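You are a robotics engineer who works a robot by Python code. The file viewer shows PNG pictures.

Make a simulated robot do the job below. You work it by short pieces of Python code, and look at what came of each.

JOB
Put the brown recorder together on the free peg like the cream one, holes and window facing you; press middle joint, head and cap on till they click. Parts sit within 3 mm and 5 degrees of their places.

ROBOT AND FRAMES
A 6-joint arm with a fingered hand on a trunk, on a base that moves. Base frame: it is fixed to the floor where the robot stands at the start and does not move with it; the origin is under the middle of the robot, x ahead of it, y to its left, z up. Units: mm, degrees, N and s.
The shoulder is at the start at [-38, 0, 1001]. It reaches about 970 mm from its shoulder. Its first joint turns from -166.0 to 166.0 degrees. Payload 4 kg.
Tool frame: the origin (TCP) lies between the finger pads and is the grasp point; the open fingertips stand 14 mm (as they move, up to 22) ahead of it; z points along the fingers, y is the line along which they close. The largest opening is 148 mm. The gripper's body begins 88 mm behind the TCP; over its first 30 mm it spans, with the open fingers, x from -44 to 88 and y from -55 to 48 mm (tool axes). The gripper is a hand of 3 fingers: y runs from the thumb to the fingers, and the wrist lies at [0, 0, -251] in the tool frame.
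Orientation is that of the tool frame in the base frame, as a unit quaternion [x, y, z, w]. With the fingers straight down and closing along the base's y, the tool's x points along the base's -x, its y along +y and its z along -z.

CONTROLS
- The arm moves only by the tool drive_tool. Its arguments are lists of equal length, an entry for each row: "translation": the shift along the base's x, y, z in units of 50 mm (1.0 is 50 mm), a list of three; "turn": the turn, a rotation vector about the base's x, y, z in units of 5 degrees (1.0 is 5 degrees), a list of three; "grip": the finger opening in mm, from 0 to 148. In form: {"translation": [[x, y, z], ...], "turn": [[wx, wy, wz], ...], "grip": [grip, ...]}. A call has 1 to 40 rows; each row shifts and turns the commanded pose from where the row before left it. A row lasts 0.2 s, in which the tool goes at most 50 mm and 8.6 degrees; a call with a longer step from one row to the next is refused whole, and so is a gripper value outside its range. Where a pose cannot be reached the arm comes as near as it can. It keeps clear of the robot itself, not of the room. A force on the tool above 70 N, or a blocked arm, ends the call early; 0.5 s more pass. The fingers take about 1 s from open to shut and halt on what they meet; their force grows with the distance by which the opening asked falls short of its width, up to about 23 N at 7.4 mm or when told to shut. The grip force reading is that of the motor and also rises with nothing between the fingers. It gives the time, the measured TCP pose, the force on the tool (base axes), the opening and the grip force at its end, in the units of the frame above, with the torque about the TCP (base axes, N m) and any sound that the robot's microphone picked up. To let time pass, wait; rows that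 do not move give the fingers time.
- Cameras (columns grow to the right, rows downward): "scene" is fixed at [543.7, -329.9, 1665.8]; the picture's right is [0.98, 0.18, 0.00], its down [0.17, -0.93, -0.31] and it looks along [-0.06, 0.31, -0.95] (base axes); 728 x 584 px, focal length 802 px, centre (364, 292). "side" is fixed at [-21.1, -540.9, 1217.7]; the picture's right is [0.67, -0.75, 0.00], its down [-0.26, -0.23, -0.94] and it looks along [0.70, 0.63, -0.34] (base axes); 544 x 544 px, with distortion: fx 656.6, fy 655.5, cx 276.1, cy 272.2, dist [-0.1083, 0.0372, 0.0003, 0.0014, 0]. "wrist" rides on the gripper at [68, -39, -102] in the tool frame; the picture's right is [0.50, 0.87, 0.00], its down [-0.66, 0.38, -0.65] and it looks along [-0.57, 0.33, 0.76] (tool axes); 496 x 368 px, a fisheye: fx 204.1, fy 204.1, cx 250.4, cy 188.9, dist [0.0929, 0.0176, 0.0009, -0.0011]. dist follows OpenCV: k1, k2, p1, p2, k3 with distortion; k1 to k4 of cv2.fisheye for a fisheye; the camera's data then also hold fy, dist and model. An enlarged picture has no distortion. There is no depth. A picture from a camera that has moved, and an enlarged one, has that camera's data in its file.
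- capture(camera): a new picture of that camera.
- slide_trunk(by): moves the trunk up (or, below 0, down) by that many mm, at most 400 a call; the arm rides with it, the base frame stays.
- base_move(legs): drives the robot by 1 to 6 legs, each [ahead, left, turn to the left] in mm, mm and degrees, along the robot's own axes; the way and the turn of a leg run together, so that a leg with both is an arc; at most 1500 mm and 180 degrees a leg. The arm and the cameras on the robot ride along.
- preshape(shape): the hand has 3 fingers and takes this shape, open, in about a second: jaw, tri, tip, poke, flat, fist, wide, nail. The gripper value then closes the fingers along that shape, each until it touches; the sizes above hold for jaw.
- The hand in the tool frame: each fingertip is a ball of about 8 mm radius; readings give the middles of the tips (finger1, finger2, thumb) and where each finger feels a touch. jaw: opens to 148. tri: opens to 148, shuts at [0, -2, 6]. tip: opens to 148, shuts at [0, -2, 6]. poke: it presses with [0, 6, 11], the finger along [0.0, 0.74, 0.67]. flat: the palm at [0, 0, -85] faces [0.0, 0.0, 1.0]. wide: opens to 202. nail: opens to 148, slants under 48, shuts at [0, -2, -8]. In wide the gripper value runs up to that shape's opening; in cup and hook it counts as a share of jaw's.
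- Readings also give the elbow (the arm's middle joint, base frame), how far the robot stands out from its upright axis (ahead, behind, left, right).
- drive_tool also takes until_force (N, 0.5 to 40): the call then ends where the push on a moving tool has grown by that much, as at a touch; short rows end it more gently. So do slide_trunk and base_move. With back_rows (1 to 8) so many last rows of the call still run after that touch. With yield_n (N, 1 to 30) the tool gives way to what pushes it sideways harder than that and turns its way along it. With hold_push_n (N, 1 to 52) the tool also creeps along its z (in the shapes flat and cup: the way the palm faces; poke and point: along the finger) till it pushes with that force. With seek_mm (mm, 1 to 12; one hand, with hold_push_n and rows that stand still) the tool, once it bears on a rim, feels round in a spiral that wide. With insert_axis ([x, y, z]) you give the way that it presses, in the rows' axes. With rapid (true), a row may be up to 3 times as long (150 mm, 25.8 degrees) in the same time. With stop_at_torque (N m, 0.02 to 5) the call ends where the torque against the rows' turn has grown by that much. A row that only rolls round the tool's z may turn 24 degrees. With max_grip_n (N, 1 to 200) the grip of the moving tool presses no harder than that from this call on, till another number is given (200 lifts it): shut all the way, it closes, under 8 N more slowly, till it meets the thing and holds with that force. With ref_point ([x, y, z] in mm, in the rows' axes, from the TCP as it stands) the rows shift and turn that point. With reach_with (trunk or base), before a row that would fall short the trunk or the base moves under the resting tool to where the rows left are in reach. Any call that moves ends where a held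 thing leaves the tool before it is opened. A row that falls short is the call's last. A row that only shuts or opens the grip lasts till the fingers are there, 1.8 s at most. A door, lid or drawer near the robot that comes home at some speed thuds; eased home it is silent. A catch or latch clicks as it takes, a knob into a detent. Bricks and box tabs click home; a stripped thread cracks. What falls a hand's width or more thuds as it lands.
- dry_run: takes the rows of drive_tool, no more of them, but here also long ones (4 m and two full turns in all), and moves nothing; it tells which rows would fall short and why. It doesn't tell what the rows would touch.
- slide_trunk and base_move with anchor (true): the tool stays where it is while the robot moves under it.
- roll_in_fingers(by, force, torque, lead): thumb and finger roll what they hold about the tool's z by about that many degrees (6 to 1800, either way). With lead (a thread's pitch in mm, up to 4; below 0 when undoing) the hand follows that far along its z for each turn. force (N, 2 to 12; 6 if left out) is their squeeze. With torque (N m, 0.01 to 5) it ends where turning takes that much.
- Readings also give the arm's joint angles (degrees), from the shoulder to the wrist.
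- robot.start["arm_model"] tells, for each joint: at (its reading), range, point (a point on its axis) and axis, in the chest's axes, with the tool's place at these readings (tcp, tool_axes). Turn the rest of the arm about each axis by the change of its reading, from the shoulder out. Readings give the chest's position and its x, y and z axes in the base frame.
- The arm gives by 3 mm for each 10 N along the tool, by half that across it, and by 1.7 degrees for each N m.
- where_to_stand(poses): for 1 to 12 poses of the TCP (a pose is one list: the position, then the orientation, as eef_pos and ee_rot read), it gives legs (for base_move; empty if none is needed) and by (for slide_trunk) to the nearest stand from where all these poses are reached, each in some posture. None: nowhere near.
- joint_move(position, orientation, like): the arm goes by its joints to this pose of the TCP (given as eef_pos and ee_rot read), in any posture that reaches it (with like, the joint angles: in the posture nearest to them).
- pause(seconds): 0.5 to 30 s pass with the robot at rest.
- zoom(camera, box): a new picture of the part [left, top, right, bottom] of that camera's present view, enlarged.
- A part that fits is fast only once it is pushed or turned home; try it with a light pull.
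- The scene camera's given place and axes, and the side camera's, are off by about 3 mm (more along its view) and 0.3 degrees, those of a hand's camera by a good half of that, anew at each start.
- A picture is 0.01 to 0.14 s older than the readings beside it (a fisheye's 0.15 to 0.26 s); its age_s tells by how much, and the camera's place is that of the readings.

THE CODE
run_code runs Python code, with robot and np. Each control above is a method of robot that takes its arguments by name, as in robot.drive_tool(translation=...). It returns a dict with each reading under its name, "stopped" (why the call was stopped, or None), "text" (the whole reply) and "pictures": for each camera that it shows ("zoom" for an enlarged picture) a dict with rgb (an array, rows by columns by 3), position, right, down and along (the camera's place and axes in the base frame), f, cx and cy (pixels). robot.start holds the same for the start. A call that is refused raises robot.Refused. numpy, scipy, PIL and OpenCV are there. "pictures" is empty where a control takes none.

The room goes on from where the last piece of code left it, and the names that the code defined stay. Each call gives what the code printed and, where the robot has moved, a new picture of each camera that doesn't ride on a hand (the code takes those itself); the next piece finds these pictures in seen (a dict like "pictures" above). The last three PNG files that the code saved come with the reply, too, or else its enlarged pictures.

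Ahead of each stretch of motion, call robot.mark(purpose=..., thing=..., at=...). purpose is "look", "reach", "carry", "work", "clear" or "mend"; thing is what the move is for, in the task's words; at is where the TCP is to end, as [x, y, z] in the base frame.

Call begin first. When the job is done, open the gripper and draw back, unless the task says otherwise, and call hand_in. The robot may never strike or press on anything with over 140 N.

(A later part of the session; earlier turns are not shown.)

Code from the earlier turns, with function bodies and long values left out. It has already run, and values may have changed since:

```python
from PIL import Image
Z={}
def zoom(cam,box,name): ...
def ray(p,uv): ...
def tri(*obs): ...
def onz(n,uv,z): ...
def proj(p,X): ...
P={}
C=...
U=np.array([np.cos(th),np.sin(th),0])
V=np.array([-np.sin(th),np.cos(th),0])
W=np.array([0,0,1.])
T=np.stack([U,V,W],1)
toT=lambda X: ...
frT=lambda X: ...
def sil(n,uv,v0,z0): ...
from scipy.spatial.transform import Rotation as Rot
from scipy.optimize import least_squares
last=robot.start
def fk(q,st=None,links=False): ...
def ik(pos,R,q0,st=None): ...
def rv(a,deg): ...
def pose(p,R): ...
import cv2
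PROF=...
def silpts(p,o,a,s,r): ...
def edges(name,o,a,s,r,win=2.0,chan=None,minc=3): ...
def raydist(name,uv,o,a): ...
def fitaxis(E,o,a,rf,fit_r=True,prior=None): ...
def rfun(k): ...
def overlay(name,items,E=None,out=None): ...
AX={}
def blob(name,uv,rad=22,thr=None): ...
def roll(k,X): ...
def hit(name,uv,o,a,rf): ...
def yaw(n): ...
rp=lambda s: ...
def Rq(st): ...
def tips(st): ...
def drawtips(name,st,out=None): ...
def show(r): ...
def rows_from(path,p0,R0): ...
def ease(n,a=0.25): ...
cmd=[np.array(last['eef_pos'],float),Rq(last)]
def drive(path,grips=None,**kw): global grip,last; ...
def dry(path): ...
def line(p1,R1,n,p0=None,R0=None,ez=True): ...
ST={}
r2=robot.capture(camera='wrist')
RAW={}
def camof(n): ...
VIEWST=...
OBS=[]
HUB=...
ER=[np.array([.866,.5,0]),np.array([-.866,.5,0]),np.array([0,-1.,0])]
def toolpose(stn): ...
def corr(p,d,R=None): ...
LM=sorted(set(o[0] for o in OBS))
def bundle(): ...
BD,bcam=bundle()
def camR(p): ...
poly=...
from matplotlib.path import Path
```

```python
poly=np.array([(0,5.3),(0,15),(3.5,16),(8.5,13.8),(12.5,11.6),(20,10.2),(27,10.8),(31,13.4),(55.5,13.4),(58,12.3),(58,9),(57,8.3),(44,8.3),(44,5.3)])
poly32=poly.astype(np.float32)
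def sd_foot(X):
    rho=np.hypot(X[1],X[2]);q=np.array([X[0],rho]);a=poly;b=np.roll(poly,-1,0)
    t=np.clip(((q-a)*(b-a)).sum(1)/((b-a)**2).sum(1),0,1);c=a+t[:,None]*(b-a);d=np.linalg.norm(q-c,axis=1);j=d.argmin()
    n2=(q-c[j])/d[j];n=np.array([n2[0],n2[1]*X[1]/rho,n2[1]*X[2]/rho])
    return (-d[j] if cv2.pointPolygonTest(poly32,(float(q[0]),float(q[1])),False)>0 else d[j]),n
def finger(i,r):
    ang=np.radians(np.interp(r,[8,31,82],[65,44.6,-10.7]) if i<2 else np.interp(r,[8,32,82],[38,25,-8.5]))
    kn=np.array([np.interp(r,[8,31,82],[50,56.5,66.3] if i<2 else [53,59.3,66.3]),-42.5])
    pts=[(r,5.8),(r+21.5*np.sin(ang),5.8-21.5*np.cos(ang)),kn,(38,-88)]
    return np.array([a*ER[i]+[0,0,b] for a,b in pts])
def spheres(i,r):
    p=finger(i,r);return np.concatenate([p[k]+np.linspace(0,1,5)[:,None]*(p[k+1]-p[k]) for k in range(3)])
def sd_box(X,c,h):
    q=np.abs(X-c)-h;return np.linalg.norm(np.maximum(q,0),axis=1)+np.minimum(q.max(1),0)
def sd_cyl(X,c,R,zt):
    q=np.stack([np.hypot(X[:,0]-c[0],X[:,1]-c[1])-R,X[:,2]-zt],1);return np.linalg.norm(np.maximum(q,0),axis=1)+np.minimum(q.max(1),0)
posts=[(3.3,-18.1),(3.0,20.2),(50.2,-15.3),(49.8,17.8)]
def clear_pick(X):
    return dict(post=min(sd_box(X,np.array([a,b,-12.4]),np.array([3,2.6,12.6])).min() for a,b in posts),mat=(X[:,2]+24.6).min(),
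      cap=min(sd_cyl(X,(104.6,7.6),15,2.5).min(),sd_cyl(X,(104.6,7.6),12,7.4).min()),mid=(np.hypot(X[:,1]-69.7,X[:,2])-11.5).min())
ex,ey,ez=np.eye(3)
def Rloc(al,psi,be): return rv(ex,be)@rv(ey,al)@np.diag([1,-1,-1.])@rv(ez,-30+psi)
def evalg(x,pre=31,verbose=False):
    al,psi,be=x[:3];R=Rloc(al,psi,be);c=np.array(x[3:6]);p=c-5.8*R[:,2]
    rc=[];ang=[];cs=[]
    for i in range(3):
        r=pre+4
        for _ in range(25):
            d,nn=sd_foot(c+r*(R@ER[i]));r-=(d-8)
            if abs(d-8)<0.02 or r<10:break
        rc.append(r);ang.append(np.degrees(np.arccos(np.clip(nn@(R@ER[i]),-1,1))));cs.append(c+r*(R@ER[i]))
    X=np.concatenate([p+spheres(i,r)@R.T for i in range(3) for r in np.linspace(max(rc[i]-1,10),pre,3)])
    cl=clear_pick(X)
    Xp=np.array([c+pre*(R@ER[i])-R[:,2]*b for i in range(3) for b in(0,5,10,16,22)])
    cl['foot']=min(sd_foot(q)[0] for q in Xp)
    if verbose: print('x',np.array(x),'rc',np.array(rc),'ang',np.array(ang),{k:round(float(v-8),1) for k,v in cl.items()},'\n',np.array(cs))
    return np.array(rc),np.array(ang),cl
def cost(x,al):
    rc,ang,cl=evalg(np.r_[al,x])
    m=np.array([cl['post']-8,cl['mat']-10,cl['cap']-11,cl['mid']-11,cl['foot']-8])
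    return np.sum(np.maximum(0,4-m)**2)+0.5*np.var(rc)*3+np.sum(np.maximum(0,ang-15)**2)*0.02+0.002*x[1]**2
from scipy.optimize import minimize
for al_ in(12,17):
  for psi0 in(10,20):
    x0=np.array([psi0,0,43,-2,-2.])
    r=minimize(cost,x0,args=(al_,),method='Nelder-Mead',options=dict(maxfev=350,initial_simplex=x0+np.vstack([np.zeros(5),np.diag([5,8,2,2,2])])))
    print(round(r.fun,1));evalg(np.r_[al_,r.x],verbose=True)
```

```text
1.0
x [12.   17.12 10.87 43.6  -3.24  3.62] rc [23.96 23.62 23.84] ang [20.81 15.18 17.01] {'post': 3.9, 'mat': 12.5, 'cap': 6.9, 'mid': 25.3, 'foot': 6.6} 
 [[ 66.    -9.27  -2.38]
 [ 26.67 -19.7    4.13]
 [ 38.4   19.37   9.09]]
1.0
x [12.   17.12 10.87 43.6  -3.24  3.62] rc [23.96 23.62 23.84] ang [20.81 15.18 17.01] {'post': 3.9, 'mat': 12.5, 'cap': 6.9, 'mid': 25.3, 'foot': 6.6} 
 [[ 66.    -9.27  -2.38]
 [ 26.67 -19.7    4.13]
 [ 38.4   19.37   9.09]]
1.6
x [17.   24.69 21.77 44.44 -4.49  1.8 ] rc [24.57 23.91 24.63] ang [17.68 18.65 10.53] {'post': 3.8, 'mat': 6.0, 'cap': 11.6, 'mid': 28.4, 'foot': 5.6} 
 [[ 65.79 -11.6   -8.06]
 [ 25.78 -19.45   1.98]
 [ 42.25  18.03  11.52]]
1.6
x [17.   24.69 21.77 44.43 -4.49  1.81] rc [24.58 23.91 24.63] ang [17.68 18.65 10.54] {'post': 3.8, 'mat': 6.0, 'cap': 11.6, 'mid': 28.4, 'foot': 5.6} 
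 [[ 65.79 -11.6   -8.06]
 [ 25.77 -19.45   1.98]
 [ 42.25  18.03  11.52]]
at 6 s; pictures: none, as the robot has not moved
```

```python
def clear_place(x,r=29):
    al,psi,be=x[:3];R=Rloc(al,psi,be);c=np.array(x[3:6]);p=c-5.8*R[:,2]
    t=np.linspace(0,2*np.pi,36)
    B=np.concatenate([np.stack([rr*np.cos(t),rr*np.sin(t),zz+0*t],1) for zz,rr in[(-86,48),(-95,50),(-105,48),(-120,45),(-136,42),(-160,38)]])@R.T+p
    F=np.concatenate([p+spheres(i,r)@R.T for i in range(3)])
    w=lambda X:np.stack([-X[:,2],X[:,1],X[:,0]],1)
    return dict(cap=sd_cyl(w(B),(-115.3,-8),15,18.4).min(),body=B[:,0].min()-11,fing=F[:,0].min()-10)
def cost2(x):
    rc,ang,cl=evalg(x,pre=30);cp=clear_place(x)
    R=Rloc(*x[:3]);c=np.array(x[3:6])
    nz=[-sd_foot(c+rc[i]*(R@ER[i]))[1]@R[:,2] for i in range(3)]   # >0: squeeze drives it out past the tips
    m=np.array([cl['post']-8+0.7,cl['mat']-10,cl['cap']-11,cl['mid']-11,cl['foot']-8,cp['cap']-2,cp['fing']])
    return np.sum(np.maximum(0,4-m)**2)+1.5*np.var(rc)+np.sum(np.maximum(0,ang-18)**2)*0.02+0.001*(x[1]**2+x[2]**2)+np.sum(np.maximum(0,np.array(nz)-0.03)**2)*60
for x0 in ([14,17,8,43,-3,1.],[17,12,0,42,-2,-1.]):
    x0=np.array(x0)
    r=minimize(cost2,x0,method='Nelder-Mead',options=dict(maxfev=600,initial_simplex=x0+np.vstack([np.zeros(6),np.diag([3,5,8,2,2,2])])))
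    print(round(r.fun,1));rc,_,_=evalg(r.x,pre=30,verbose=True);print(clear_place(r.x))
    R=Rloc(*r.x[:3]);print([round(float(-sd_foot(r.x[3:6]+rc[i]*(R@ER[i]))[1]@R[:,2]),2) for i in range(3)])
```

```text
3.4
x [14.34 19.56 19.09 43.12 -3.15 -1.05] rc [25.02 23.9  25.1 ] ang [18.7  14.62 10.13] {'post': 2.9, 'mat': 5.6, 'cap': 8.1, 'mid': 27.0, 'foot': 4.8} 
 [[ 65.96  -9.16  -9.31]
 [ 25.5  -19.27  -1.86]
 [ 38.71  19.81   8.08]]
{'cap': np.float64(5.988644679047763), 'body': np.float64(8.532967643243097), 'fing': np.float64(3.8437095107817854)}
[0.21, 0.06, 0.05]
5.4
x [17.78 18.25 -0.95 41.59 -3.61 -2.24] rc [26.29 23.08 25.5 ] ang [ 2.57 14.48 12.47] {'post': 2.0, 'mat': 5.8, 'cap': 6.4, 'mid': 19.2, 'foot': 3.7} 
 [[ 65.37 -11.97  -9.73]
 [ 25.2  -18.89   3.27]
 [ 36.65  21.37  -1.07]]
{'cap': np.float64(5.834075920855169), 'body': np.float64(13.002734069399427), 'fing': np.float64(4.463036394851816)}
[0.04, -0.04, -0.03]
at 6 s; pictures: none, as the robot has not moved
```

```python
xg=np.array([17.5,18,0,41.3,-3.4,-2.2]);evalg(xg,pre=30,verbose=True);print(clear_place(xg))
al_=np.radians(40.7)
MR=np.stack([[.5,.866,0],np.cross([-.866*np.sin(al_),.5*np.sin(al_),np.cos(al_)],[.5,.866,0]),[-.866*np.sin(al_),.5*np.sin(al_),np.cos(al_)]],1);MR=Rot.from_matrix(MR).as_matrix()
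MT=np.array([68.07,-39.3,-102.4])
def est(st,wp=None):
    ps=[np.array(st['eef_pos'],float)];Rs=[Rq(st)]
    p,R=fk(st['joint angles'],st);ps.append(p);Rs.append(R)
    if wp is not None:
        R=Rot.from_matrix(camR(wp)).as_matrix()@MR.T;Rs.append(R);ps.append(wp['position']-Rot.from_matrix(np.array(Rs)).mean().as_matrix()@MT)
    return np.mean(ps,0),Rot.from_matrix(np.array(Rs)).mean().as_matrix()
Rex=np.diag([-1,1,-1.])
cmd[0]=cmd[0]+np.array([344.3,31.4,1018.1])-np.array(robot.start['eef_pos']);cmd[1]=cmd[1]@Rq(robot.start).T@Rex
EST={'start':(np.array([344.3,31.4,1018.1]),Rex),'hov':est(ST['hov'],RAW['w_h1'])}
print('hov est-cmd',toT(EST['hov'][0]-cmd[0]),toT(np.degrees(Rot.from_matrix(EST['hov'][1]@cmd[1].T).as_rotvec())))
HS={'start':0,'hov':1}
def bundle(verbose=True):
    sts=sorted(set(VIEWST.values()));nh=max(HS.values())+1
    def unpack(x):
        i=0;d={}
        for k,m in [('scene',6),('side',6),('wrist',6),('pose',6*len(sts)),('lm',3*len(LM)),('fg',8*nh),('h',4)]:
            d[k]=x[i:i+m];i+=m
        return d
    def tp(s,d):
        p,R=EST[s];k=sts.index(s);dp=d['pose'][6*k:6*k+6];return p+dp[:3],Rot.from_rotvec(np.radians(dp[3:])).as_matrix()@R
    def cam(n,d):
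        c=camof(n)
        if c!='wrist': return corr(RAW[n],d[c])
        p,R=tp(VIEWST[n],d);q=dict(RAW[n]);M=R@Rot.from_rotvec(np.radians(d['wrist'][3:])).as_matrix()@MR
        q['position']=p+R@(MT+d['wrist'][:3]);q['right'],q['down'],q['along']=M.T
        return q
    def f(x,pr=False):
        d=unpack(x);res=[];cams={n:cam(n,d) for n in set([o[1] for o in OBS]+[h[0] for h in HUB])}
        for k,n,uv,sg in OBS:
            j=LM.index(k);e=proj(cams[n],d['lm'][3*j:3*j+3])[0]-uv;res+=list(e/sg)
            if pr and np.abs(e/sg).max()>2:print(k,n,e)
        for n,fi,j,uv in HUB:
            s=VIEWST[n];p,R=tp(s,d)
            g=d['fg'].reshape(nh,2,2,2)[HS[s],int(fi==2),j];et=np.cross([0,0,1],ER[fi])
            X=p+R@(g[0]*ER[fi]+[0,0,g[1]]);sg=np.sign((cams[n]['position']-X)@(R@et));X=X+sg*d['h'][2*(fi==2)+j]*(R@et)
            e=proj(cams[n],X)[0]-uv;sig=max(1.2,0.25*cams[n]['f']/np.linalg.norm(X-cams[n]['position']));res+=list(e/sig)
            if pr and np.abs(e/sig).max()>2:print('hub',n,fi,j,e)
        res+=list(d['scene']/[3,3,4,.3,.3,.3])+list(d['side']/[3.5,3.5,3,.3,.3,.3])+list(d['wrist']/[1.8,1.8,1.8,.18,.18,.18])
        res+=list((d['pose'].reshape(-1,6)/[.5,.5,.5,.12,.12,.12]).ravel())
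        g=d['fg'].reshape(nh,2,2,2);res+=list(((g[0,0]-g[0,1])/0.5).ravel())+list((d['h']-10)/3)
        res+=[(g[0,0,1,1]+15.7)/1.5]
        ll=np.linalg.norm(g[:,:,1]-g[:,:,0],axis=-1).ravel();res+=list((ll-ll.mean())/0.3)
        return np.array(res)
    x0=np.r_[np.zeros(18+6*len(sts)),np.concatenate([P[k] for k in LM]),[70,-42,80,-12]*2,[58,-40,44,-12]*2*(nh-1),[10]*4]
    r=least_squares(f,x0,loss='soft_l1');f(r.x,True);d=unpack(r.x)
    cov=np.linalg.inv(r.jac.T@r.jac);sd=unpack(np.sqrt(np.diag(cov)))
    print('rms',np.sqrt(np.mean(r.fun**2)))
    for k in('scene','side','wrist','pose','fg','h'):print(k,d[k])
    for j,k in enumerate(LM):
        if k in('foot_hole','h0','h5','peg_top','cap_top','cream_top','w1'):print(k,toT(d['lm'][3*j:3*j+3]),'shift',toT(d['lm'][3*j:3*j+3]-P[k]),'sd',sd['lm'][3*j:3*j+3])
    return d,cam,tp
BD,bcam,btp=bundle()
def lm(k): j=LM.index(k);return BD['lm'][3*j:3*j+3]
fo=AX['foot'][0]+lm('foot_hole')-P['foot_hole']
Rg=T@Rloc(*xg[:3]);pg=fo+T@xg[3:]-5.8*Rg[:,2]
print(toT(fo),toT(pg))
```

```text
x [17.5 18.   0.  41.3 -3.4 -2.2] rc [26.63 23.02 25.35] ang [ 3.69 14.19 12.59] {'post': 2.3, 'mat': 5.8, 'cap': 6.3, 'mid': 19.7, 'foot': 3.4} 
 [[ 65.45 -11.63  -9.81]
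 [ 24.99 -18.8    2.94]
 [ 36.27  21.39  -0.62]]
{'cap': np.float64(5.096625216670532), 'body': np.float64(12.208316178424603), 'fing': np.float64(4.17772063377808)}
hov est-cmd [ 0.84 -0.43  0.4 ] [-0.1  -0.18 -0.16]
hub d_hov 0 1 [-2.5  -0.27]
rms 0.6576205465662937
scene [ 1.14  0.74  4.49 -0.   -0.32  0.1 ]
side [ 2.87  3.87  3.37 -0.34 -0.17 -0.05]
wrist [-3.12  1.55  3.25 -0.05 -0.07 -0.33]
pose [-0.16 -0.37  0.03  0.37  0.03  0.51  0.08  0.25 -0.14  0.06 -0.03 -0.07]
fg [ 66.64 -47.85  78.27 -15.73  66.48 -47.92  78.88 -16.24  56.71 -42.57
  46.24  -9.88  58.91 -44.02  41.25 -14.65]
h [ 9.74  8.72 10.09  8.45]
cap_top [598.46  53.41 794.66] shift [5.23 3.91 1.52] sd [0.94 0.87 1.62]
cream_top [ 712.55  171.85 1113.2 ] shift [3.31 4.02 2.84] sd [1.23 1.06 1.92]
foot_hole [532.24  44.8  801.37] shift [4.62 3.42 1.75] sd [0.64 0.67 1.42]
h0 [509.81 114.59 798.31] shift [4.43 3.41 1.65] sd [0.63 0.61 1.44]
h5 [614.94 115.   799.42] shift [4.82 3.74 1.87] sd [0.81 0.72 1.54]
peg_top [713.65  61.29 818.29] shift [5.08 3.72 2.53] sd [1.14 0.99 1.84]
w1 [549.56 189.96 800.83] shift [4.5  3.85 1.34] sd [0.79 0.69 1.58]
[493.62  45.51 787.53] [536.66  42.11 790.86]
at 6 s; pictures: none, as the robot has not moved
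```

```python
robot.mark(purpose='reach',thing='foot joint of the brown recorder',at=[float(x) for x in pg])
r=drive(line(pg-28*Rg[:,2],Rg,6),[44.5]*6)
print(r['fingertips'],r['joint angles']);ST['pre']=last
zoom('wrist',[170,60,330,200],'w_p1');zoom('wrist',[130,0,290,130],'w_p2')
zoom('side',[270,335,400,465],'d_pre')
for k in('w_p1','w_p2','d_pre'):RAW[k]=Z[k];VIEWST[k]='pre'
EST['pre']=est(last,RAW['w_p1'])
print('est-cmd',toT(EST['pre'][0]-cmd[0]),toT(np.degrees(Rot.from_matrix(EST['pre'][1]@cmd[1].T).as_rotvec())))
```

```text
t 7.5 pos T [545.57  42.04 817.2 ] F T [ 0.21 -0.24 -0.6 ] Tq [ 0.04 -0.03  0.  ] w 43.8 0.0 stopped None
  err T [ 0.48 -0.07 -0.37] [0.15 0.12 0.09]
[[26.2, 14.1, 6.3], [-25.7, 14.4, 6.1], [0.1, -29.6, 6.0]] [17.9, 45.4, 0.0, 60.7, 4.8, 80.8, 80.4]
w_p1 (496, 496, 3) {'position': array([ 619.7, -149.9,  897.6]), 'right': array([ 0.31, -0.93, -0.2 ]), 'down': array([-0.5 , -0.34,  0.79]), 'along': array([-0.8 , -0.15, -0.58]), 'f': 550.4, 'cx': 249.2, 'cy': 432.3, 'age_s': 0.211}
w_p2 (496, 496, 3) {'position': array([ 619.7, -149.9,  897.6]), 'right': array([ 0.31, -0.93, -0.2 ]), 'down': array([-0.5 , -0.34,  0.79]), 'along': array([-0.8 , -0.15, -0.58]), 'f': 465.5, 'cx': 381.6, 'cy': 616.6, 'age_s': 0.211}
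d_pre (544, 544, 3) {'position': array([ -21.1, -540.9, 1217.7]), 'right': array([ 0.67, -0.75,  0.  ]), 'down': array([-0.26, -0.23, -0.94]), 'along': array([ 0.7 ,  0.63, -0.34]), 'f': 2693.9, 'cx': 27.7, 'cy': -258.3, 'age_s': 0.025}
est-cmd [-0.27 -0.52 -0.25] [0.1  0.14 0.09]
at 7 s; pictures: scene, side, w_p1.png, w_p2.png, d_pre.png
```

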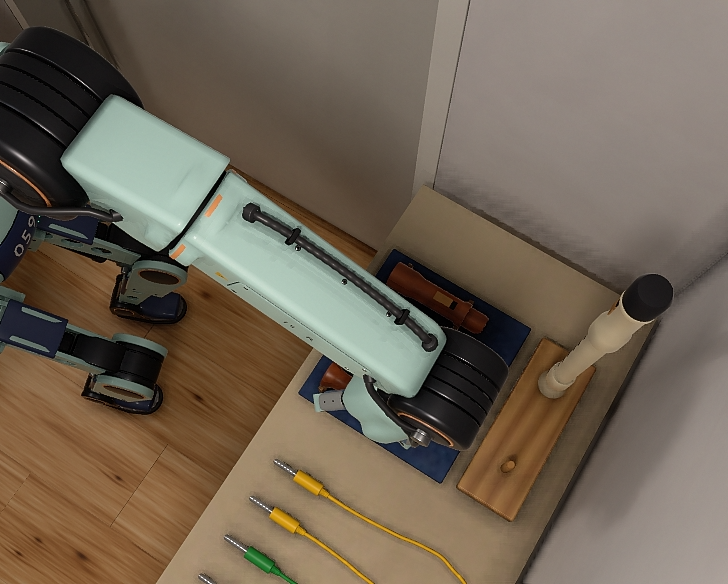

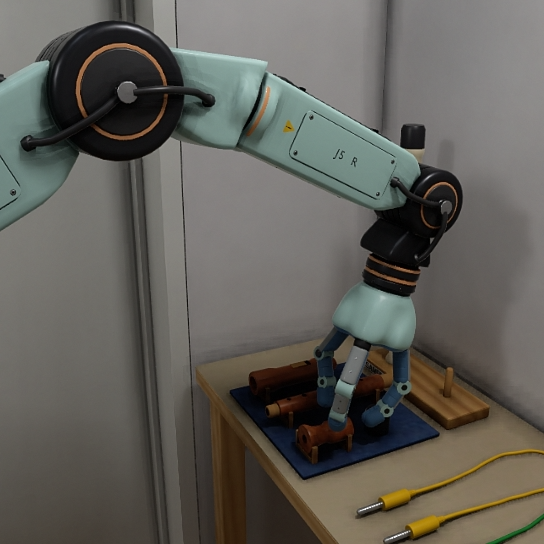

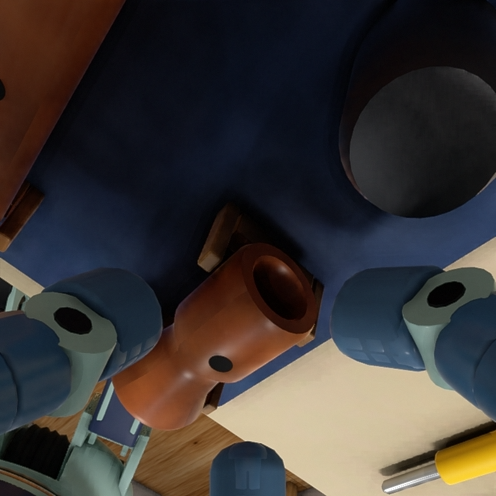

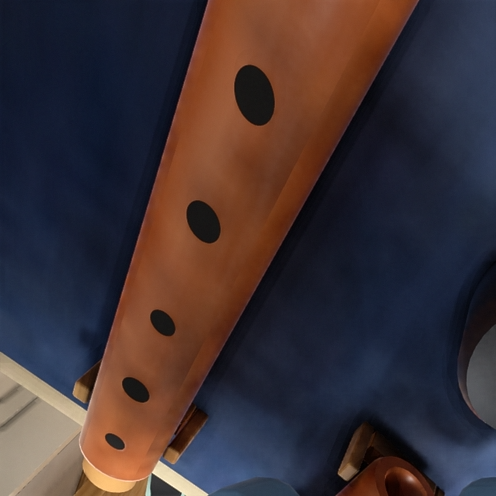

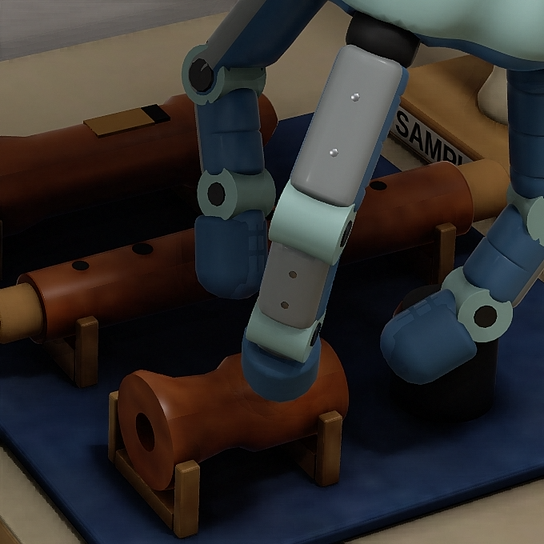

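```python
OBS.append(('foot_hole','w_p1',blob('w_p1',(221,363),rad=20)[0],0.7))
for k,uv in [('h0',(115,441)),('h1',(135,390)),('h2',(162,322)),('h3',(203,221))]: OBS.append((k,'w_p2',blob('w_p2',uv,rad=30)[0],1.0))
OBS.append(('cap_top','w_p1',np.array([423.5,143.]),3))
HUB+=[('d_pre',2,0,(202,75)),('d_pre',2,1,(216,193)),('d_pre',0,1,(485,316)),('d_pre',1,0,(345,235)),('d_pre',1,1,(314,335)),('w_p1',2,1,(73,320)),('w_p1',0,1,(446,294))]
HS['pre']=2
BD,bcam,btp=bundle()
for n_ in RAW: Z[n_]=bcam(n_,BD)
fo=AX['foot'][0]+lm('foot_hole')-P['foot_hole']
pt,Rt=btp('pre',BD)
print('true-cmd',toT(pt-cmd[0]),toT(np.degrees(Rot.from_matrix(Rt@cmd[1].T).as_rotvec())))
pg_new=fo+T@xg[3:]-5.8*Rg[:,2];print(toT(pg_new),toT(pg_new-pg))
overlay('w_p1',[('foot',fo,U)]);drawtips('d_pre',dict(last,eef_pos=pt,ee_rot=Rot.from_matrix(Rt).as_quat()))
```

```text
hub d_hov 0 1 [-2.65 -0.49]
rms 0.6590167769847728
scene [ 1.63  0.63  4.65  0.   -0.29  0.15]
side [ 3.48  3.22  2.85 -0.28 -0.17  0.  ]
wrist [-3.21  1.73  3.1  -0.01 -0.06 -0.34]
pose [-0.34 -0.4   0.15  0.4   0.05  0.56  0.2   0.12 -0.14 -0.03 -0.02 -0.06
  0.01  0.14 -0.12  0.05 -0.02 -0.07]
fg [ 66.49 -47.86  78.11 -15.81  66.44 -47.86  78.88 -16.23  56.74 -42.61
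  46.24 -10.    58.84 -43.96  41.18 -14.62  56.33 -41.98  45.43  -9.66
  56.4  -43.44  39.83 -13.89]
h [9.54 8.64 9.8  8.15]
cap_top [598.49  53.49 794.72] shift [5.26 4.   1.58] sd [0.74 0.61 1.49]
cream_top [ 712.48  171.91 1113.24] shift [3.24 4.08 2.89] sd [1.13 0.98 1.85]
foot_hole [532.11  44.61 801.66] shift [4.49 3.22 2.04] sd [0.54 0.46 1.33]
h0 [509.6  114.37 798.72] shift [4.22 3.19 2.07] sd [0.54 0.44 1.34]
h5 [614.7  114.89 799.75] shift [4.58 3.62 2.2 ] sd [0.68 0.54 1.43]
peg_top [713.45  61.32 818.49] shift [4.88 3.74 2.73] sd [0.99 0.81 1.76]
w1 [549.29 189.72 801.26] shift [4.23 3.61 1.77] sd [0.68 0.55 1.46]
true-cmd [-0.13 -0.33 -0.38] [0.08 0.11 0.04]
[536.54  41.92 791.15] [-0.13 -0.19  0.29]
at 7 s; pictures: ov_w_p1.png, ov_d_pre.png
```

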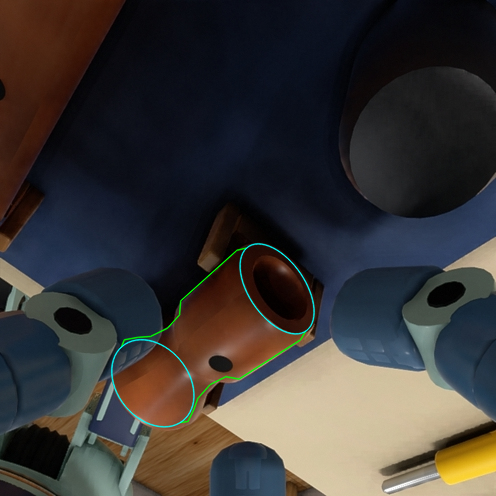

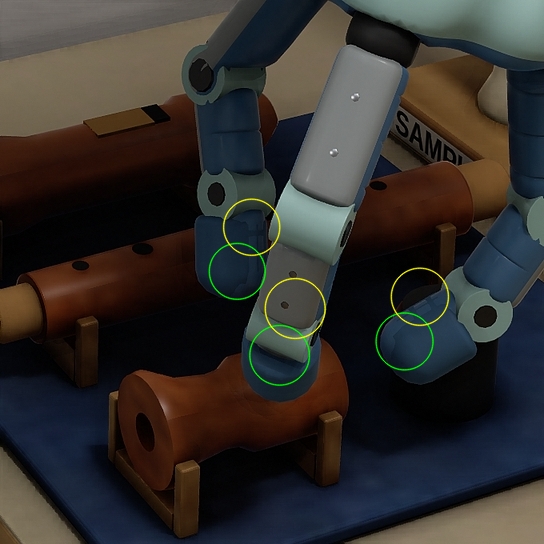

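```python
pg=pg_new-0.5*U+0.3*W
r=drive(line(pg,Rg,5),until_force=4)
print(r['fingertips'])
if r['stopped'] is None and np.linalg.norm(np.array(r['eef_pos'])-pg)<2.5:
    r=drive([(cmd[0],cmd[1])],[0],max_grip_n=7)
    print(r['text'])
def snap(cam,box,name,stn=None):
    r=robot.zoom(camera=cam,box=[int(b) for b in box]);p=r['pictures']['zoom'];RAW[name]=p
    Image.fromarray(p['rgb']).save(name+'.png')
    if cam=='wrist':
        pp,R=est(last,p);q=dict(p);M=R@Rot.from_rotvec(np.radians(BD['wrist'][3:])).as_matrix()@MR
        q['position']=pp+R@(MT+BD['wrist'][:3]);q['right'],q['down'],q['along']=M.T;q['tool']=(pp,R);Z[name]=q
    else: Z[name]=corr(p,BD[cam])
    return Z[name]
snap('wrist',[180,95,320,235],'w_g1');snap('side',[280,375,390,480],'d_g1');
```

```text
t 9.2 pos T [535.88  43.29 790.6 ] F T [-0.19 -0.08  0.8 ] Tq [-0.01 -0.   -0.05] w 43.8 0.0 stopped None
  err T [-0.15  1.38 -0.85] [0.04 0.07 0.11]
[[26.2, 14.1, 6.3], [-25.7, 14.4, 6.1], [0.1, -29.6, 6.0]]
t 10.4 pos T [536.13  42.96 790.5 ] F T [ 0.86 -1.05 -0.4 ] Tq [-0.03 -0.02  0.02] w 30.3 7.5 stopped None
  err T [ 0.09  1.04 -0.95] [0.04 0.07 0.11]
time: 10.4
eef_pos: [512.9, -161.9, 790.5]
ee_rot: [0.985, -0.086, -0.146, -0.045]
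wrist_force: [0.4, -1.3, -0.4]
mean force: [0.18, -0.3, 0.1]
torque: [-0.04, -0.01, 0.02]
gripper_width: 30.3
gripper_force: 7.5
shape: jaw
fingertips: [[17.1, 8.9, 4.1], [-17.1, 12.1, 4.8], [-0.3, -22.0, 5.0]]
touch: [[11.8, 8.7, 7.6], [-15.2, 6.7, 6.4], [-2.3, -17.0, 4.3]]
joint angles: [17.6, 45.7, 0.0, 64.6, 4.9, 76.4, 80.2]
elbow: [284.0, -89.8, 1174.6]
joints allow a turn about the tool's z of: [90.0, -250.0]
trunk travel left (down, up): [-150.0, 167.0]
robot x, y, heading: [0.7, -1.7, -0.1]
stands out: [643.0, 316.0, 361.0, 260.0]
chest position: [-66.9, -0.4, 1007.6]
chest axes: [[0.9806, 0.0, -0.1961], [0.0, 1.0, 0.0001], [0.1961, -0.0001, 0.9806]]
at 10 s; pictures: scene, side, w_g1.png, d_g1.png
```

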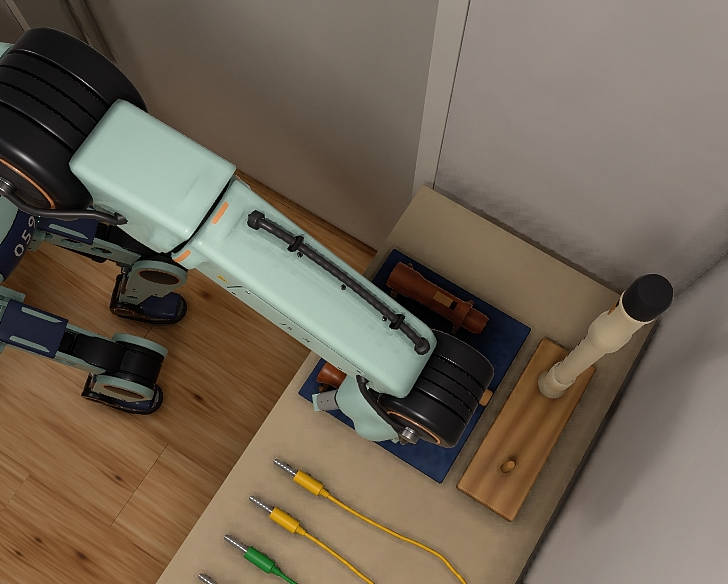

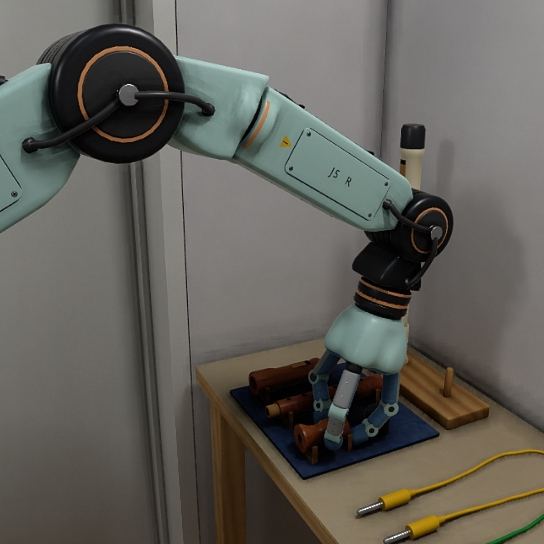

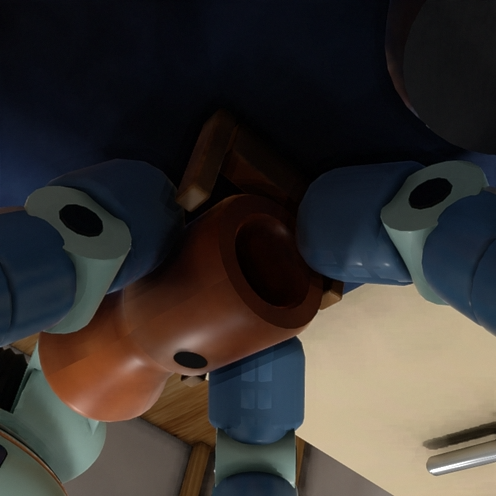

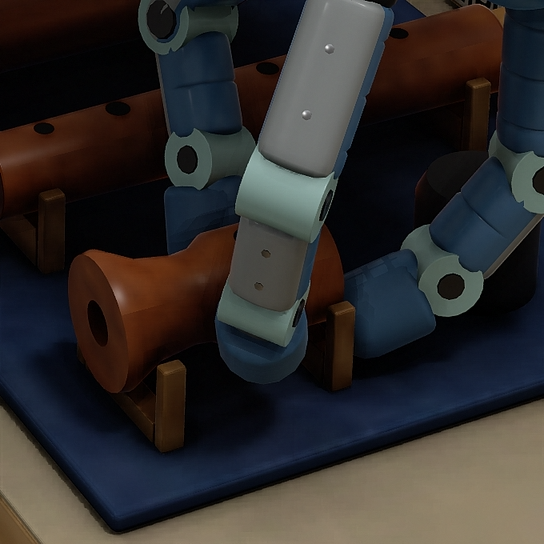

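```python
def outer_sd(prof,Q):
    pr=np.array([(prof[0][0],0)]+list(prof)+[(prof[-1][0],0)]);a=pr[:-1];b=pr[1:]
    t=np.clip(((Q[:,None]-a)*(b-a)).sum(-1)/((b-a)**2).sum(-1),0,1);d=np.linalg.norm(Q[:,None]-a-t[...,None]*(b-a),axis=-1).min(1)
    ins=(Q[:,0]>pr[0,0])&(Q[:,0]<pr[-1,0])&(Q[:,1]<np.interp(Q[:,0],pr[1:-1,0],pr[1:-1,1]))
    return np.where(ins,-d,d)
def fitpart(k,o,Rp,sil=(),circ=(),pts=(),pri=(5,5),pr=True):
    # Rp columns: axis, side, hole direction
    prof=PROF[k];L=(prof[-1][0]+prof[0][0])/2;H=prof[-1][0]-prof[0][0]
    def un(x):
        R=Rot.from_rotvec(np.radians(x[3:])).as_matrix()@Rp;return o+Rp[:,0]*L+x[:3]-R[:,0]*L,R
    def f(x):
        oo,R=un(x);a=R[:,0];res=[]
        for n,uv in sil:
            c,d=ray(Z[n],uv);t0=(oo+a*L-c)@d;t=t0+np.linspace(-H/2-18,H/2+18,500);X=c+t[:,None]*d-oo;s=X@a
            res.append(outer_sd(prof,np.stack([s,np.linalg.norm(X-s[:,None]*a,axis=1)],1)).min())
        for n,uv,s0,r0 in circ:
            t=np.linspace(0,2*np.pi,720);Q=oo+a*s0+r0*(np.outer(np.cos(t),R[:,1])+np.outer(np.sin(t),R[:,2]))
            c,d=ray(Z[n],uv);res.append(np.linalg.norm(np.cross(Q-c,d),axis=1).min())
        for n,uv,xl in pts:
            X=oo+R@np.array(xl);res+=list((proj(Z[n],X)[0]-uv)*np.linalg.norm(X-Z[n]['position'])/Z[n]['f']*2)
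        return np.r_[res,x[:3]/pri[0]*0.25,x[3:]/pri[1]*0.25]
    r=least_squares(f,np.zeros(6),loss='soft_l1',f_scale=0.3,diff_step=None,x_scale=1.0,jac=lambda x:np.stack([(f(x+e*0.03)-f(x-e*0.03))/0.06 for e in np.eye(6)],1))
    if pr: print('res',r.fun[:-6]);print('sd',0.25*np.sqrt(np.diag(np.linalg.inv(r.jac.T@r.jac))))
    return un(r.x)
def desc(o,R): print('o',toT(o),'axis',toT(R[:,0]),'hole',toT(R[:,2]))
Rp0=np.stack([U,V,W],1)
sil=[('d_g1',u) for u in[(68,290),(91,250),(125,257),(165,257),(197,234),(236,224),(112,393),(343,275),(80,350)]]+[('w_g1',u) for u in[(225,197),(38,350),(50,390),(100,421),(150,408),(215,373),(290,337)]]
pts=[('d_g1',(97,323),(0,0,0)),('w_g1',blob('w_g1',(190,360),24)[0],(38.6,0,13.85))]
circ=[('w_g1',(221,240),58,12.3),('w_g1',(285,328),58,12.3),('w_g1',(250,195),58,12.3)]
of,Rf=fitpart('foot',fo-3*U,Rp0,sil,circ,pts,pri=(10,15));desc(of,Rf);print(toT(fo))
overlay('w_g1',[('foot',of,Rf[:,0])]);overlay('d_g1',[('foot',of,Rf[:,0])])
tt=np.array(last['eef_pos'])+np.array(last['touch'])@Rq(last).T;print((tt-of)@Rf,(tips(last)-of)@Rf)
```

```text
res [-0.08  0.11 -0.1  -0.15 -0.07 -0.3   1.03  0.54  0.05  0.58  1.44  1.38
  0.28 -0.66  0.21 -0.22  0.12  0.2   0.21 -0.26 -0.04  0.11 -0.19]
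sd [0.19 0.15 0.11 0.86 0.6  0.34]
o [488.3   46.35 789.98] axis [ 1.   -0.02  0.01] hole [-0.01 -0.05  1.  ]
[493.49  45.32 787.82]
[[ 58.32  -8.75 -11.1 ]
 [ 33.32 -12.52  -1.35]
 [ 40.69  13.47  -2.99]] [[ 64.36  -7.62  -9.46]
 [ 33.25 -18.11   0.67]
 [ 41.22  18.74  -4.19]]
at 10 s; pictures: ov_w_g1.png, ov_d_g1.png
```

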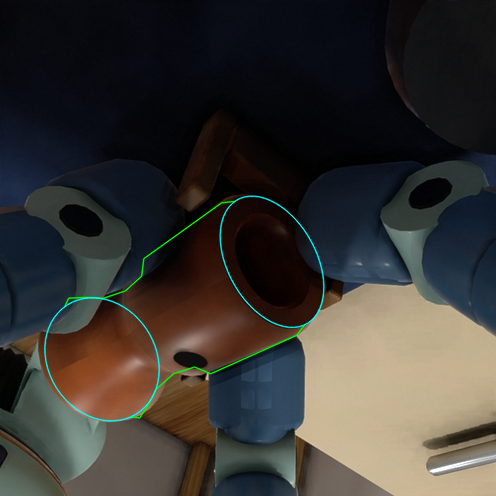

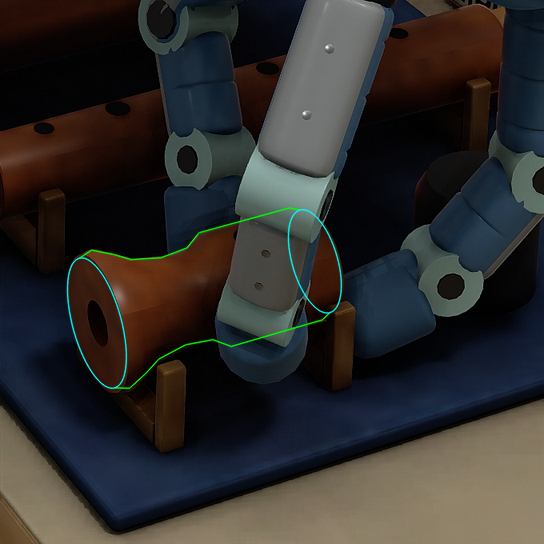

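```python
def inhand(o,R,tool=None):
    p,Rt=tool or (cmd[0],cmd[1]);return Rt.T@(o-p),Rt.T@R
def toolfor(ih,o,R):
    Rt=R@ih[1].T;return o-Rt@ih[0],Rt
def upright(yw):
    h=rv(W,yw)@(-U);return np.stack([W,np.cross(h,W),h],1)
def bez(pts,t):
    pts=[np.array(p,float) for p in pts]
    while len(pts)>1: pts=[a+(b-a)*t for a,b in zip(pts[:-1],pts[1:])]
    return pts[0]
def smooth(t,a,b):
    x=np.clip((t-a)/(b-a),0,1);return x
def pitch(R): z=toT(R[:,2]);return np.degrees(np.arctan2(z[2],z[0]))
def swing(ctrl,R1,n,ra=0.12,rb=0.95,q1g=None,p0=None,R0=None,q0g=None,ts=None):
    p0=cmd[0] if p0 is None else p0;R0=cmd[1] if R0 is None else R0
    q0,_=ik(p0,R0,last['joint angles'] if q0g is None else q0g);p1=ctrl[-1]
    if q1g is None: q1g=[14,35,0,100,5,-50,q0[6]] if pitch(R1)>-45 else [12,38,0,75,3,55,q0[6]]
    q1,e=ik(p1,R1,q1g);assert e<0.1
    out=[];qs=[];q=q0.copy()
    ts=ease(n,0.2) if ts is None else ts
    g=np.linspace(0,1,401);vv=np.clip(np.minimum(g-ra,rb-g)/0.15,0,1);sv=np.cumsum(vv)/vv.sum()
    for t in ts:
        p=bez([p0]+list(ctrl),t);s=np.interp(t,g,sv);pt=pitch(R0)+(pitch(R1)-pitch(R0))*s
        def mk(x): return np.array([x[0],x[1],0,x[2],q0[4]+(q1[4]-q0[4])*s,x[3],q0[6]+(q1[6]-q0[6])*s])
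        def f(x):
            pp,RR=fk(mk(x));return np.r_[pp-p,pitch(RR)-pt]
        q=mk(least_squares(f,q[[0,1,3,5]]).x);qs.append(q);out.append((p,fk(q)[1]))
    out[-1]=(p1,R1)
    return out,np.array(qs)
IH=inhand(of,Rf,Z['w_g1']['tool'])
print('tool est - cmd',toT(Z['w_g1']['tool'][0]-cmd[0]))
peg=lm('peg_top').copy();zst=777.3
p1,R1=toolfor(IH,peg+12*W,upright(0.5));print(toT(p1),pitch(R1))
path,qs=swing([cmd[0]+75*W,cmd[0]+120*W+20*U,p1+40*W-40*U,p1],R1,22)
for (p,R),q in zip(path,qs): print(toT(p),'bell',toT(p+R@IH[0]),q)
dry(path)
```

```text
tool est - cmd [-0.05  0.66 -0.36]
[712.84  58.56 878.26] -18.247371637073087
[536.05  41.92 794.9 ] bell [488.37  45.85 793.78] [17.61 45.36  0.   64.69  4.82 76.7  80.45]
[536.2   41.92 801.87] bell [488.52  45.85 800.76] [17.65 44.84  0.   64.51  4.82 77.41 80.45]
[536.76  41.94 812.03] bell [489.08  45.86 810.92] [17.72 44.17  0.   64.06  4.82 78.53 80.45]
[538.26  42.02 824.88] bell [490.57  45.91 823.77] [17.81 43.5   0.   63.12  4.82 80.13 80.45]
[541.09  42.22 838.16] bell [493.45  46.13 835.93] [17.96 41.94  0.   63.6   5.01 79.85 80.29]
[545.31  42.58 850.27] bell [497.94  46.64 844.83] [18.21 38.63  0.   67.28  5.54 75.55 79.81]
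[551.01  43.11 861.2 ] bell [504.56  47.51 850.56] [18.49 33.95  0.   73.63  6.41 67.47 79.04]
[558.23  43.82 870.89] bell [513.48  48.65 854.66] [18.67 29.53  0.   80.02  7.37 58.41 78.18]
[566.98  44.74 879.34] bell [524.6   49.97 857.74] [18.7  25.89  0.   85.66  8.33 49.33 77.33]
[577.2   45.84 886.49] bell [537.84  51.43 859.86] [18.57 23.04  0.   90.67  9.29 40.09 76.47]
[588.79  47.12 892.33] bell [553.05  52.97 861.05] [18.25 20.98  0.   95.11 10.25 30.59 75.61]
[601.57  48.54 896.81] bell [570.01  54.53 861.34] [17.76 19.78  0.   98.98 11.21 20.79 74.75]
[615.35  50.07 899.91] bell [588.47  56.03 860.77] [ 17.08  19.48   0.   102.24  12.17  10.64  73.9 ]
[629.85  51.66 901.59] bell [608.08  57.38 859.36] [ 16.26  20.12   0.   104.85  13.13   0.17  73.04]
[644.77  53.26 901.83] bell [628.46  58.51 857.14] [ 15.31  21.75   0.   106.68  14.09 -10.56  72.18]
[659.74  54.79 900.58] bell [649.15  59.31 854.13] [ 14.31  24.35   0.   107.65  15.05 -21.41  71.32]
[674.33  56.18 897.82] bell [669.37  59.77 850.35] [ 13.36  27.78   0.   107.52  15.97 -31.69  70.51]
[688.07  57.34 893.51] bell [686.93  60.24 845.75] [ 12.8   31.12   0.   105.94  16.59 -38.12  69.96]
[699.23  58.09 888.31] bell [699.68  60.76 840.53] [ 12.65  33.51   0.   103.88  16.84 -40.38  69.73]
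[706.6   58.44 883.59] bell [707.21  61.15 835.82] [ 12.71  34.83   0.   102.22  16.87 -40.23  69.7 ]
[710.92  58.55 880.08] bell [711.53  61.29 832.31] [ 12.76  35.66   0.   101.19  16.87 -40.03  69.7 ]
[712.84  58.56 878.26] bell [713.45  61.32 830.49] [ 12.78  36.06   0.   100.73  16.87 -39.97  69.7 ]
max step 15.093835965757188 7.235813617845157
every row is in reach
fingertips at the last pose, as now bent (base frame): [[690.0, -222.0, 894.0], [677.0, -228.0, 863.0], [695.0, -195.0, 871.0]]
at 10 s; pictures: scene, side
```

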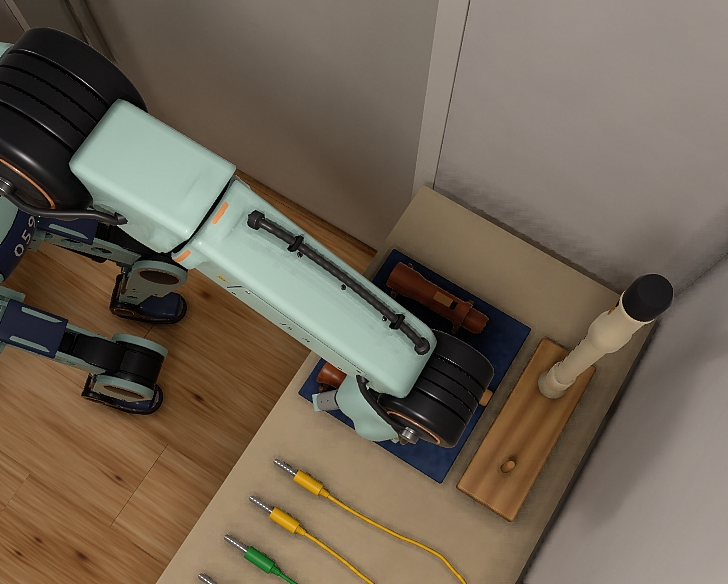

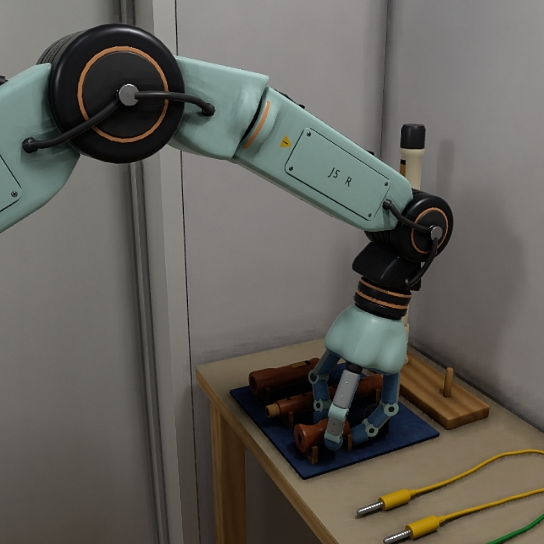

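```python
def bestswing(ctrl,R1,ns,**kw):
    best=None
    for n in ns:
        path,qs=swing(ctrl,R1,n,**kw);j=qs[:,5];m=np.abs(np.r_[j,(j[1:]+j[:-1])/2]).min()
        tr,tu=rows_from(path,kw.get('p0',cmd[0]),kw.get('R0',cmd[1]))
        if np.linalg.norm(tu,axis=1).max()*5>8.5 or np.linalg.norm(tr,axis=1).max()>0.98: continue
        if best is None or m>best[0]+0.3: best=(m,n,path,qs)
    print('rows',best[1],'min |j6|',round(best[0],1));return best[2],best[3]
path,qs=bestswing([cmd[0]+75*W,cmd[0]+120*W+20*U,p1+40*W-40*U,p1],R1,range(21,26))
robot.mark(purpose='carry',thing='foot joint of the brown recorder',at=[float(x) for x in p1-53*W])
r=drive(path,max_grip_n=9)
print(r['fingertips'],r.get('touch'),r['joint angles'])
def box(cam,X,half):
    p=robot.start['pictures'][cam];q=corr(p,BD[cam]);d=np.array(X)-q['position'];x,y=d@q['right']/(d@q['along']),d@q['down']/(d@q['along'])
    if cam=='side':
        r2=x*x+y*y;k=1+p['dist'][0]*r2+p['dist'][1]*r2*r2;x,y=x*k,y*k
    u,v=p['cx']+p['f']*x,p['cy']+p['f']*y;hw=half*(1.25 if cam=='scene' else 1)
    return [max(0,u-hw),max(0,v-half),min(p['rgb'].shape[1],u+hw),min(p['rgb'].shape[0],v+half)]
def wbox(X,half):
    p,R=cmd;M=R@MR;d=(np.array(X)-p-R@(MT+BD['wrist'][:3]))@M;th=np.arctan2(np.hypot(d[0],d[1]),d[2]);td=th*(1+.0929*th**2+.0176*th**4)
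    u,v=np.array([250.4,188.9])+204.1*td*d[:2]/np.hypot(d[0],d[1]);print('wrist px',round(u),round(v))
    u=np.clip(u,half,496-half);v=np.clip(v,half,368-half)
    return [u-half,v-half,u+half,v+half]
snap('side',box('side',peg+20*W,50),'d_a');snap('scene',box('scene',peg+20*W,50),'s_a');snap('wrist',wbox(peg+35*W,75),'w_a');
```

```text
rows 24 min |j6| 2.0
t 15.6 pos T [713.62  59.56 876.8 ] F T [-0.21  0.24  0.1 ] Tq [ 0.01 -0.01 -0.02] w 29.6 9.7 stopped None
  err T [ 0.79  1.   -1.46] [-0.08  0.12 -0.  ]
[[14.3, 8.9, 3.9], [-17.6, 10.4, 5.0], [-0.3, -22.0, 5.0]] [[9.4, 5.7, 6.8], [-15.3, 5.3, 5.3], [-2.3, -16.4, 5.3]] [12.7, 36.1, 0.0, 100.5, 17.0, -39.7, 69.4]
wrist px 224 186
at 16 s; pictures: scene, side, d_a.png, s_a.png, w_a.png
```

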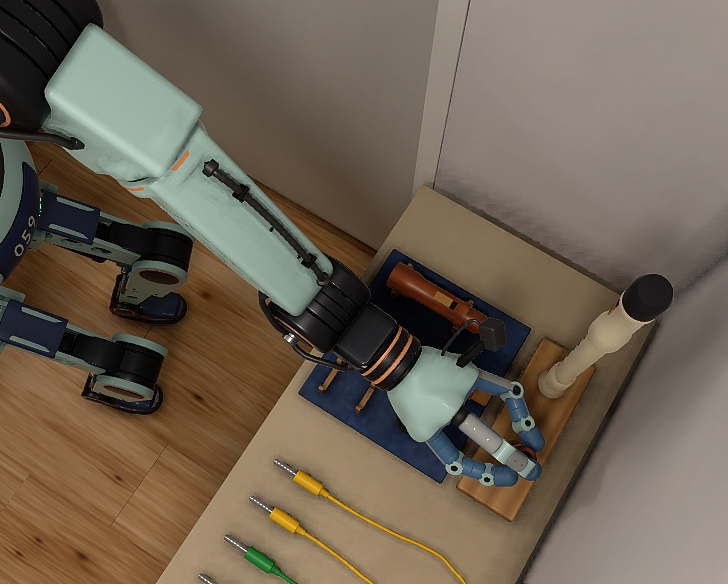

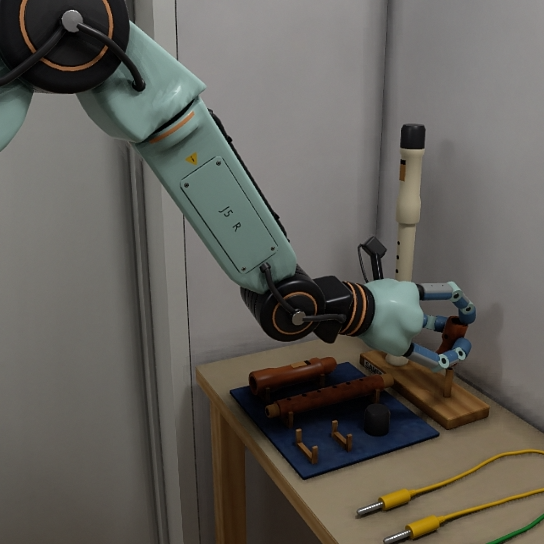

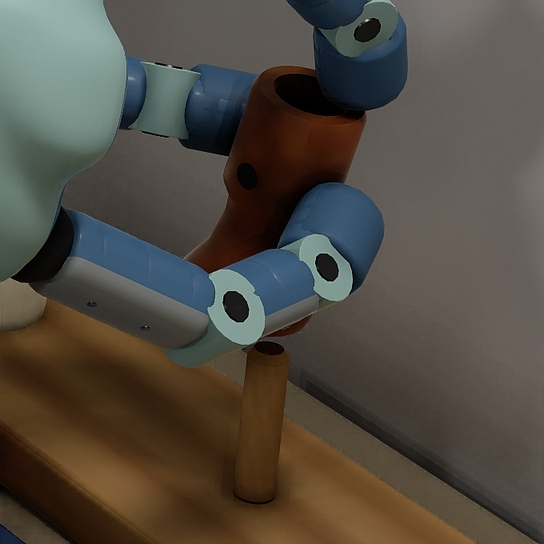

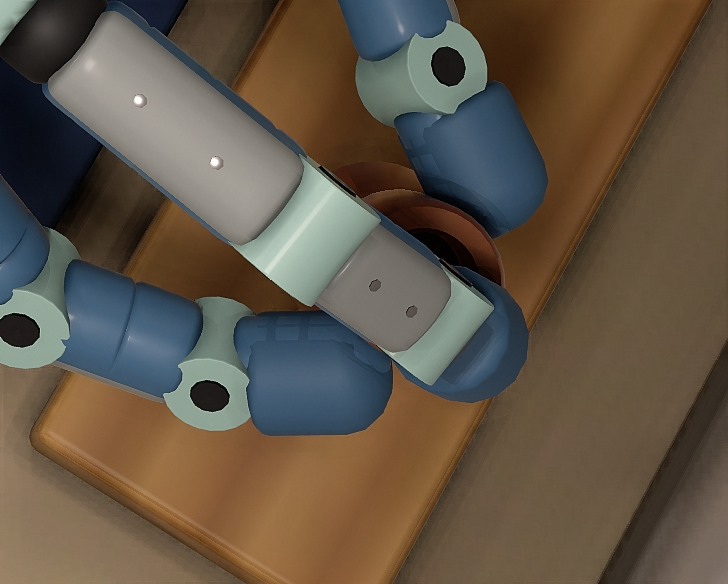

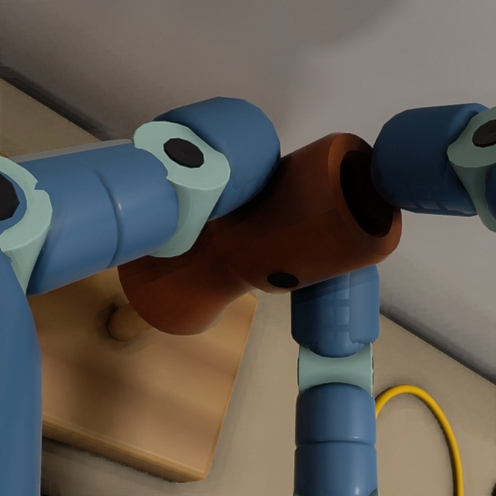

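```python
o0,R0_=cmd[0]+cmd[1]@IH[0],cmd[1]@IH[1]
Rin=rv(V,12)@R0_;oin=o0+38*W-38*Rin[:,0]
sil=[('d_a',u) for u in[(256,85),(240,125),(225,165),(226,193),(212,232),(188,257),(363,120),(350,165),(290,334)]]+[('w_a',u) for u in[(283,157),(330,133),(119,280),(140,315),(185,334),(215,320),(270,293),(340,273),(390,255)]]+[('s_a',(365,161)),('s_a',(503,270))]
pts=[('d_a',blob('d_a',(247,176),20,thr=45)[0],(38.6,0,13.85)),('w_a',blob('w_a',(283,280),20,thr=40)[0],(38.6,0,13.85))]
print(pts)
circ=[('d_a',(290,67),58,12.3),('d_a',(263,85),58,12.3),('w_a',(331,160),58,12.3),('w_a',(360,226),58,12.3),('w_a',(401,230),58,12.3)]
of,Rf=fitpart('foot',oin,Rin,sil,circ,pts,pri=(10,15));desc(of,Rf);print(toT(peg))
for n_ in('d_a','s_a','w_a'):overlay(n_,[('foot',of,Rf[:,0]),('peg',peg-40.8*W,W)])
tt=np.array(last['eef_pos'])+np.array(last['touch'])@Rq(last).T;print((tt-of)@Rf,(tips(last)-of)@Rf)
```

```text
[('d_a', array([250.32, 177.54]), (38.6, 0, 13.85)), ('w_a', array([279.66, 276.02]), (38.6, 0, 13.85))]
res [ 0.19  0.25  0.32 -0.06  0.03 -0.76 -0.68 -0.57  0.14  0.    0.35  0.54
  0.33  0.38 -0.18  0.13 -0.02  0.74 -0.26 -0.57  1.09  0.37  0.41  1.77
  0.62 -2.77 -0.26  1.    0.59]
sd [0.14 0.12 0.21 0.38 0.46 1.68]
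o [711.26  70.79 827.53] axis [ 0.1  -0.21  0.97] hole [-0.99 -0.07  0.08]
[713.45  61.32 818.49]
[[ 59.81  -3.23  -6.11]
 [ 38.12 -12.37   1.54]
 [ 40.51  12.42  -2.91]] [[ 66.08  -3.75  -4.36]
 [ 38.29 -17.85   2.68]
 [ 39.99  18.33  -3.42]]
at 16 s; pictures: ov_d_a.png, ov_s_a.png, ov_w_a.png
```

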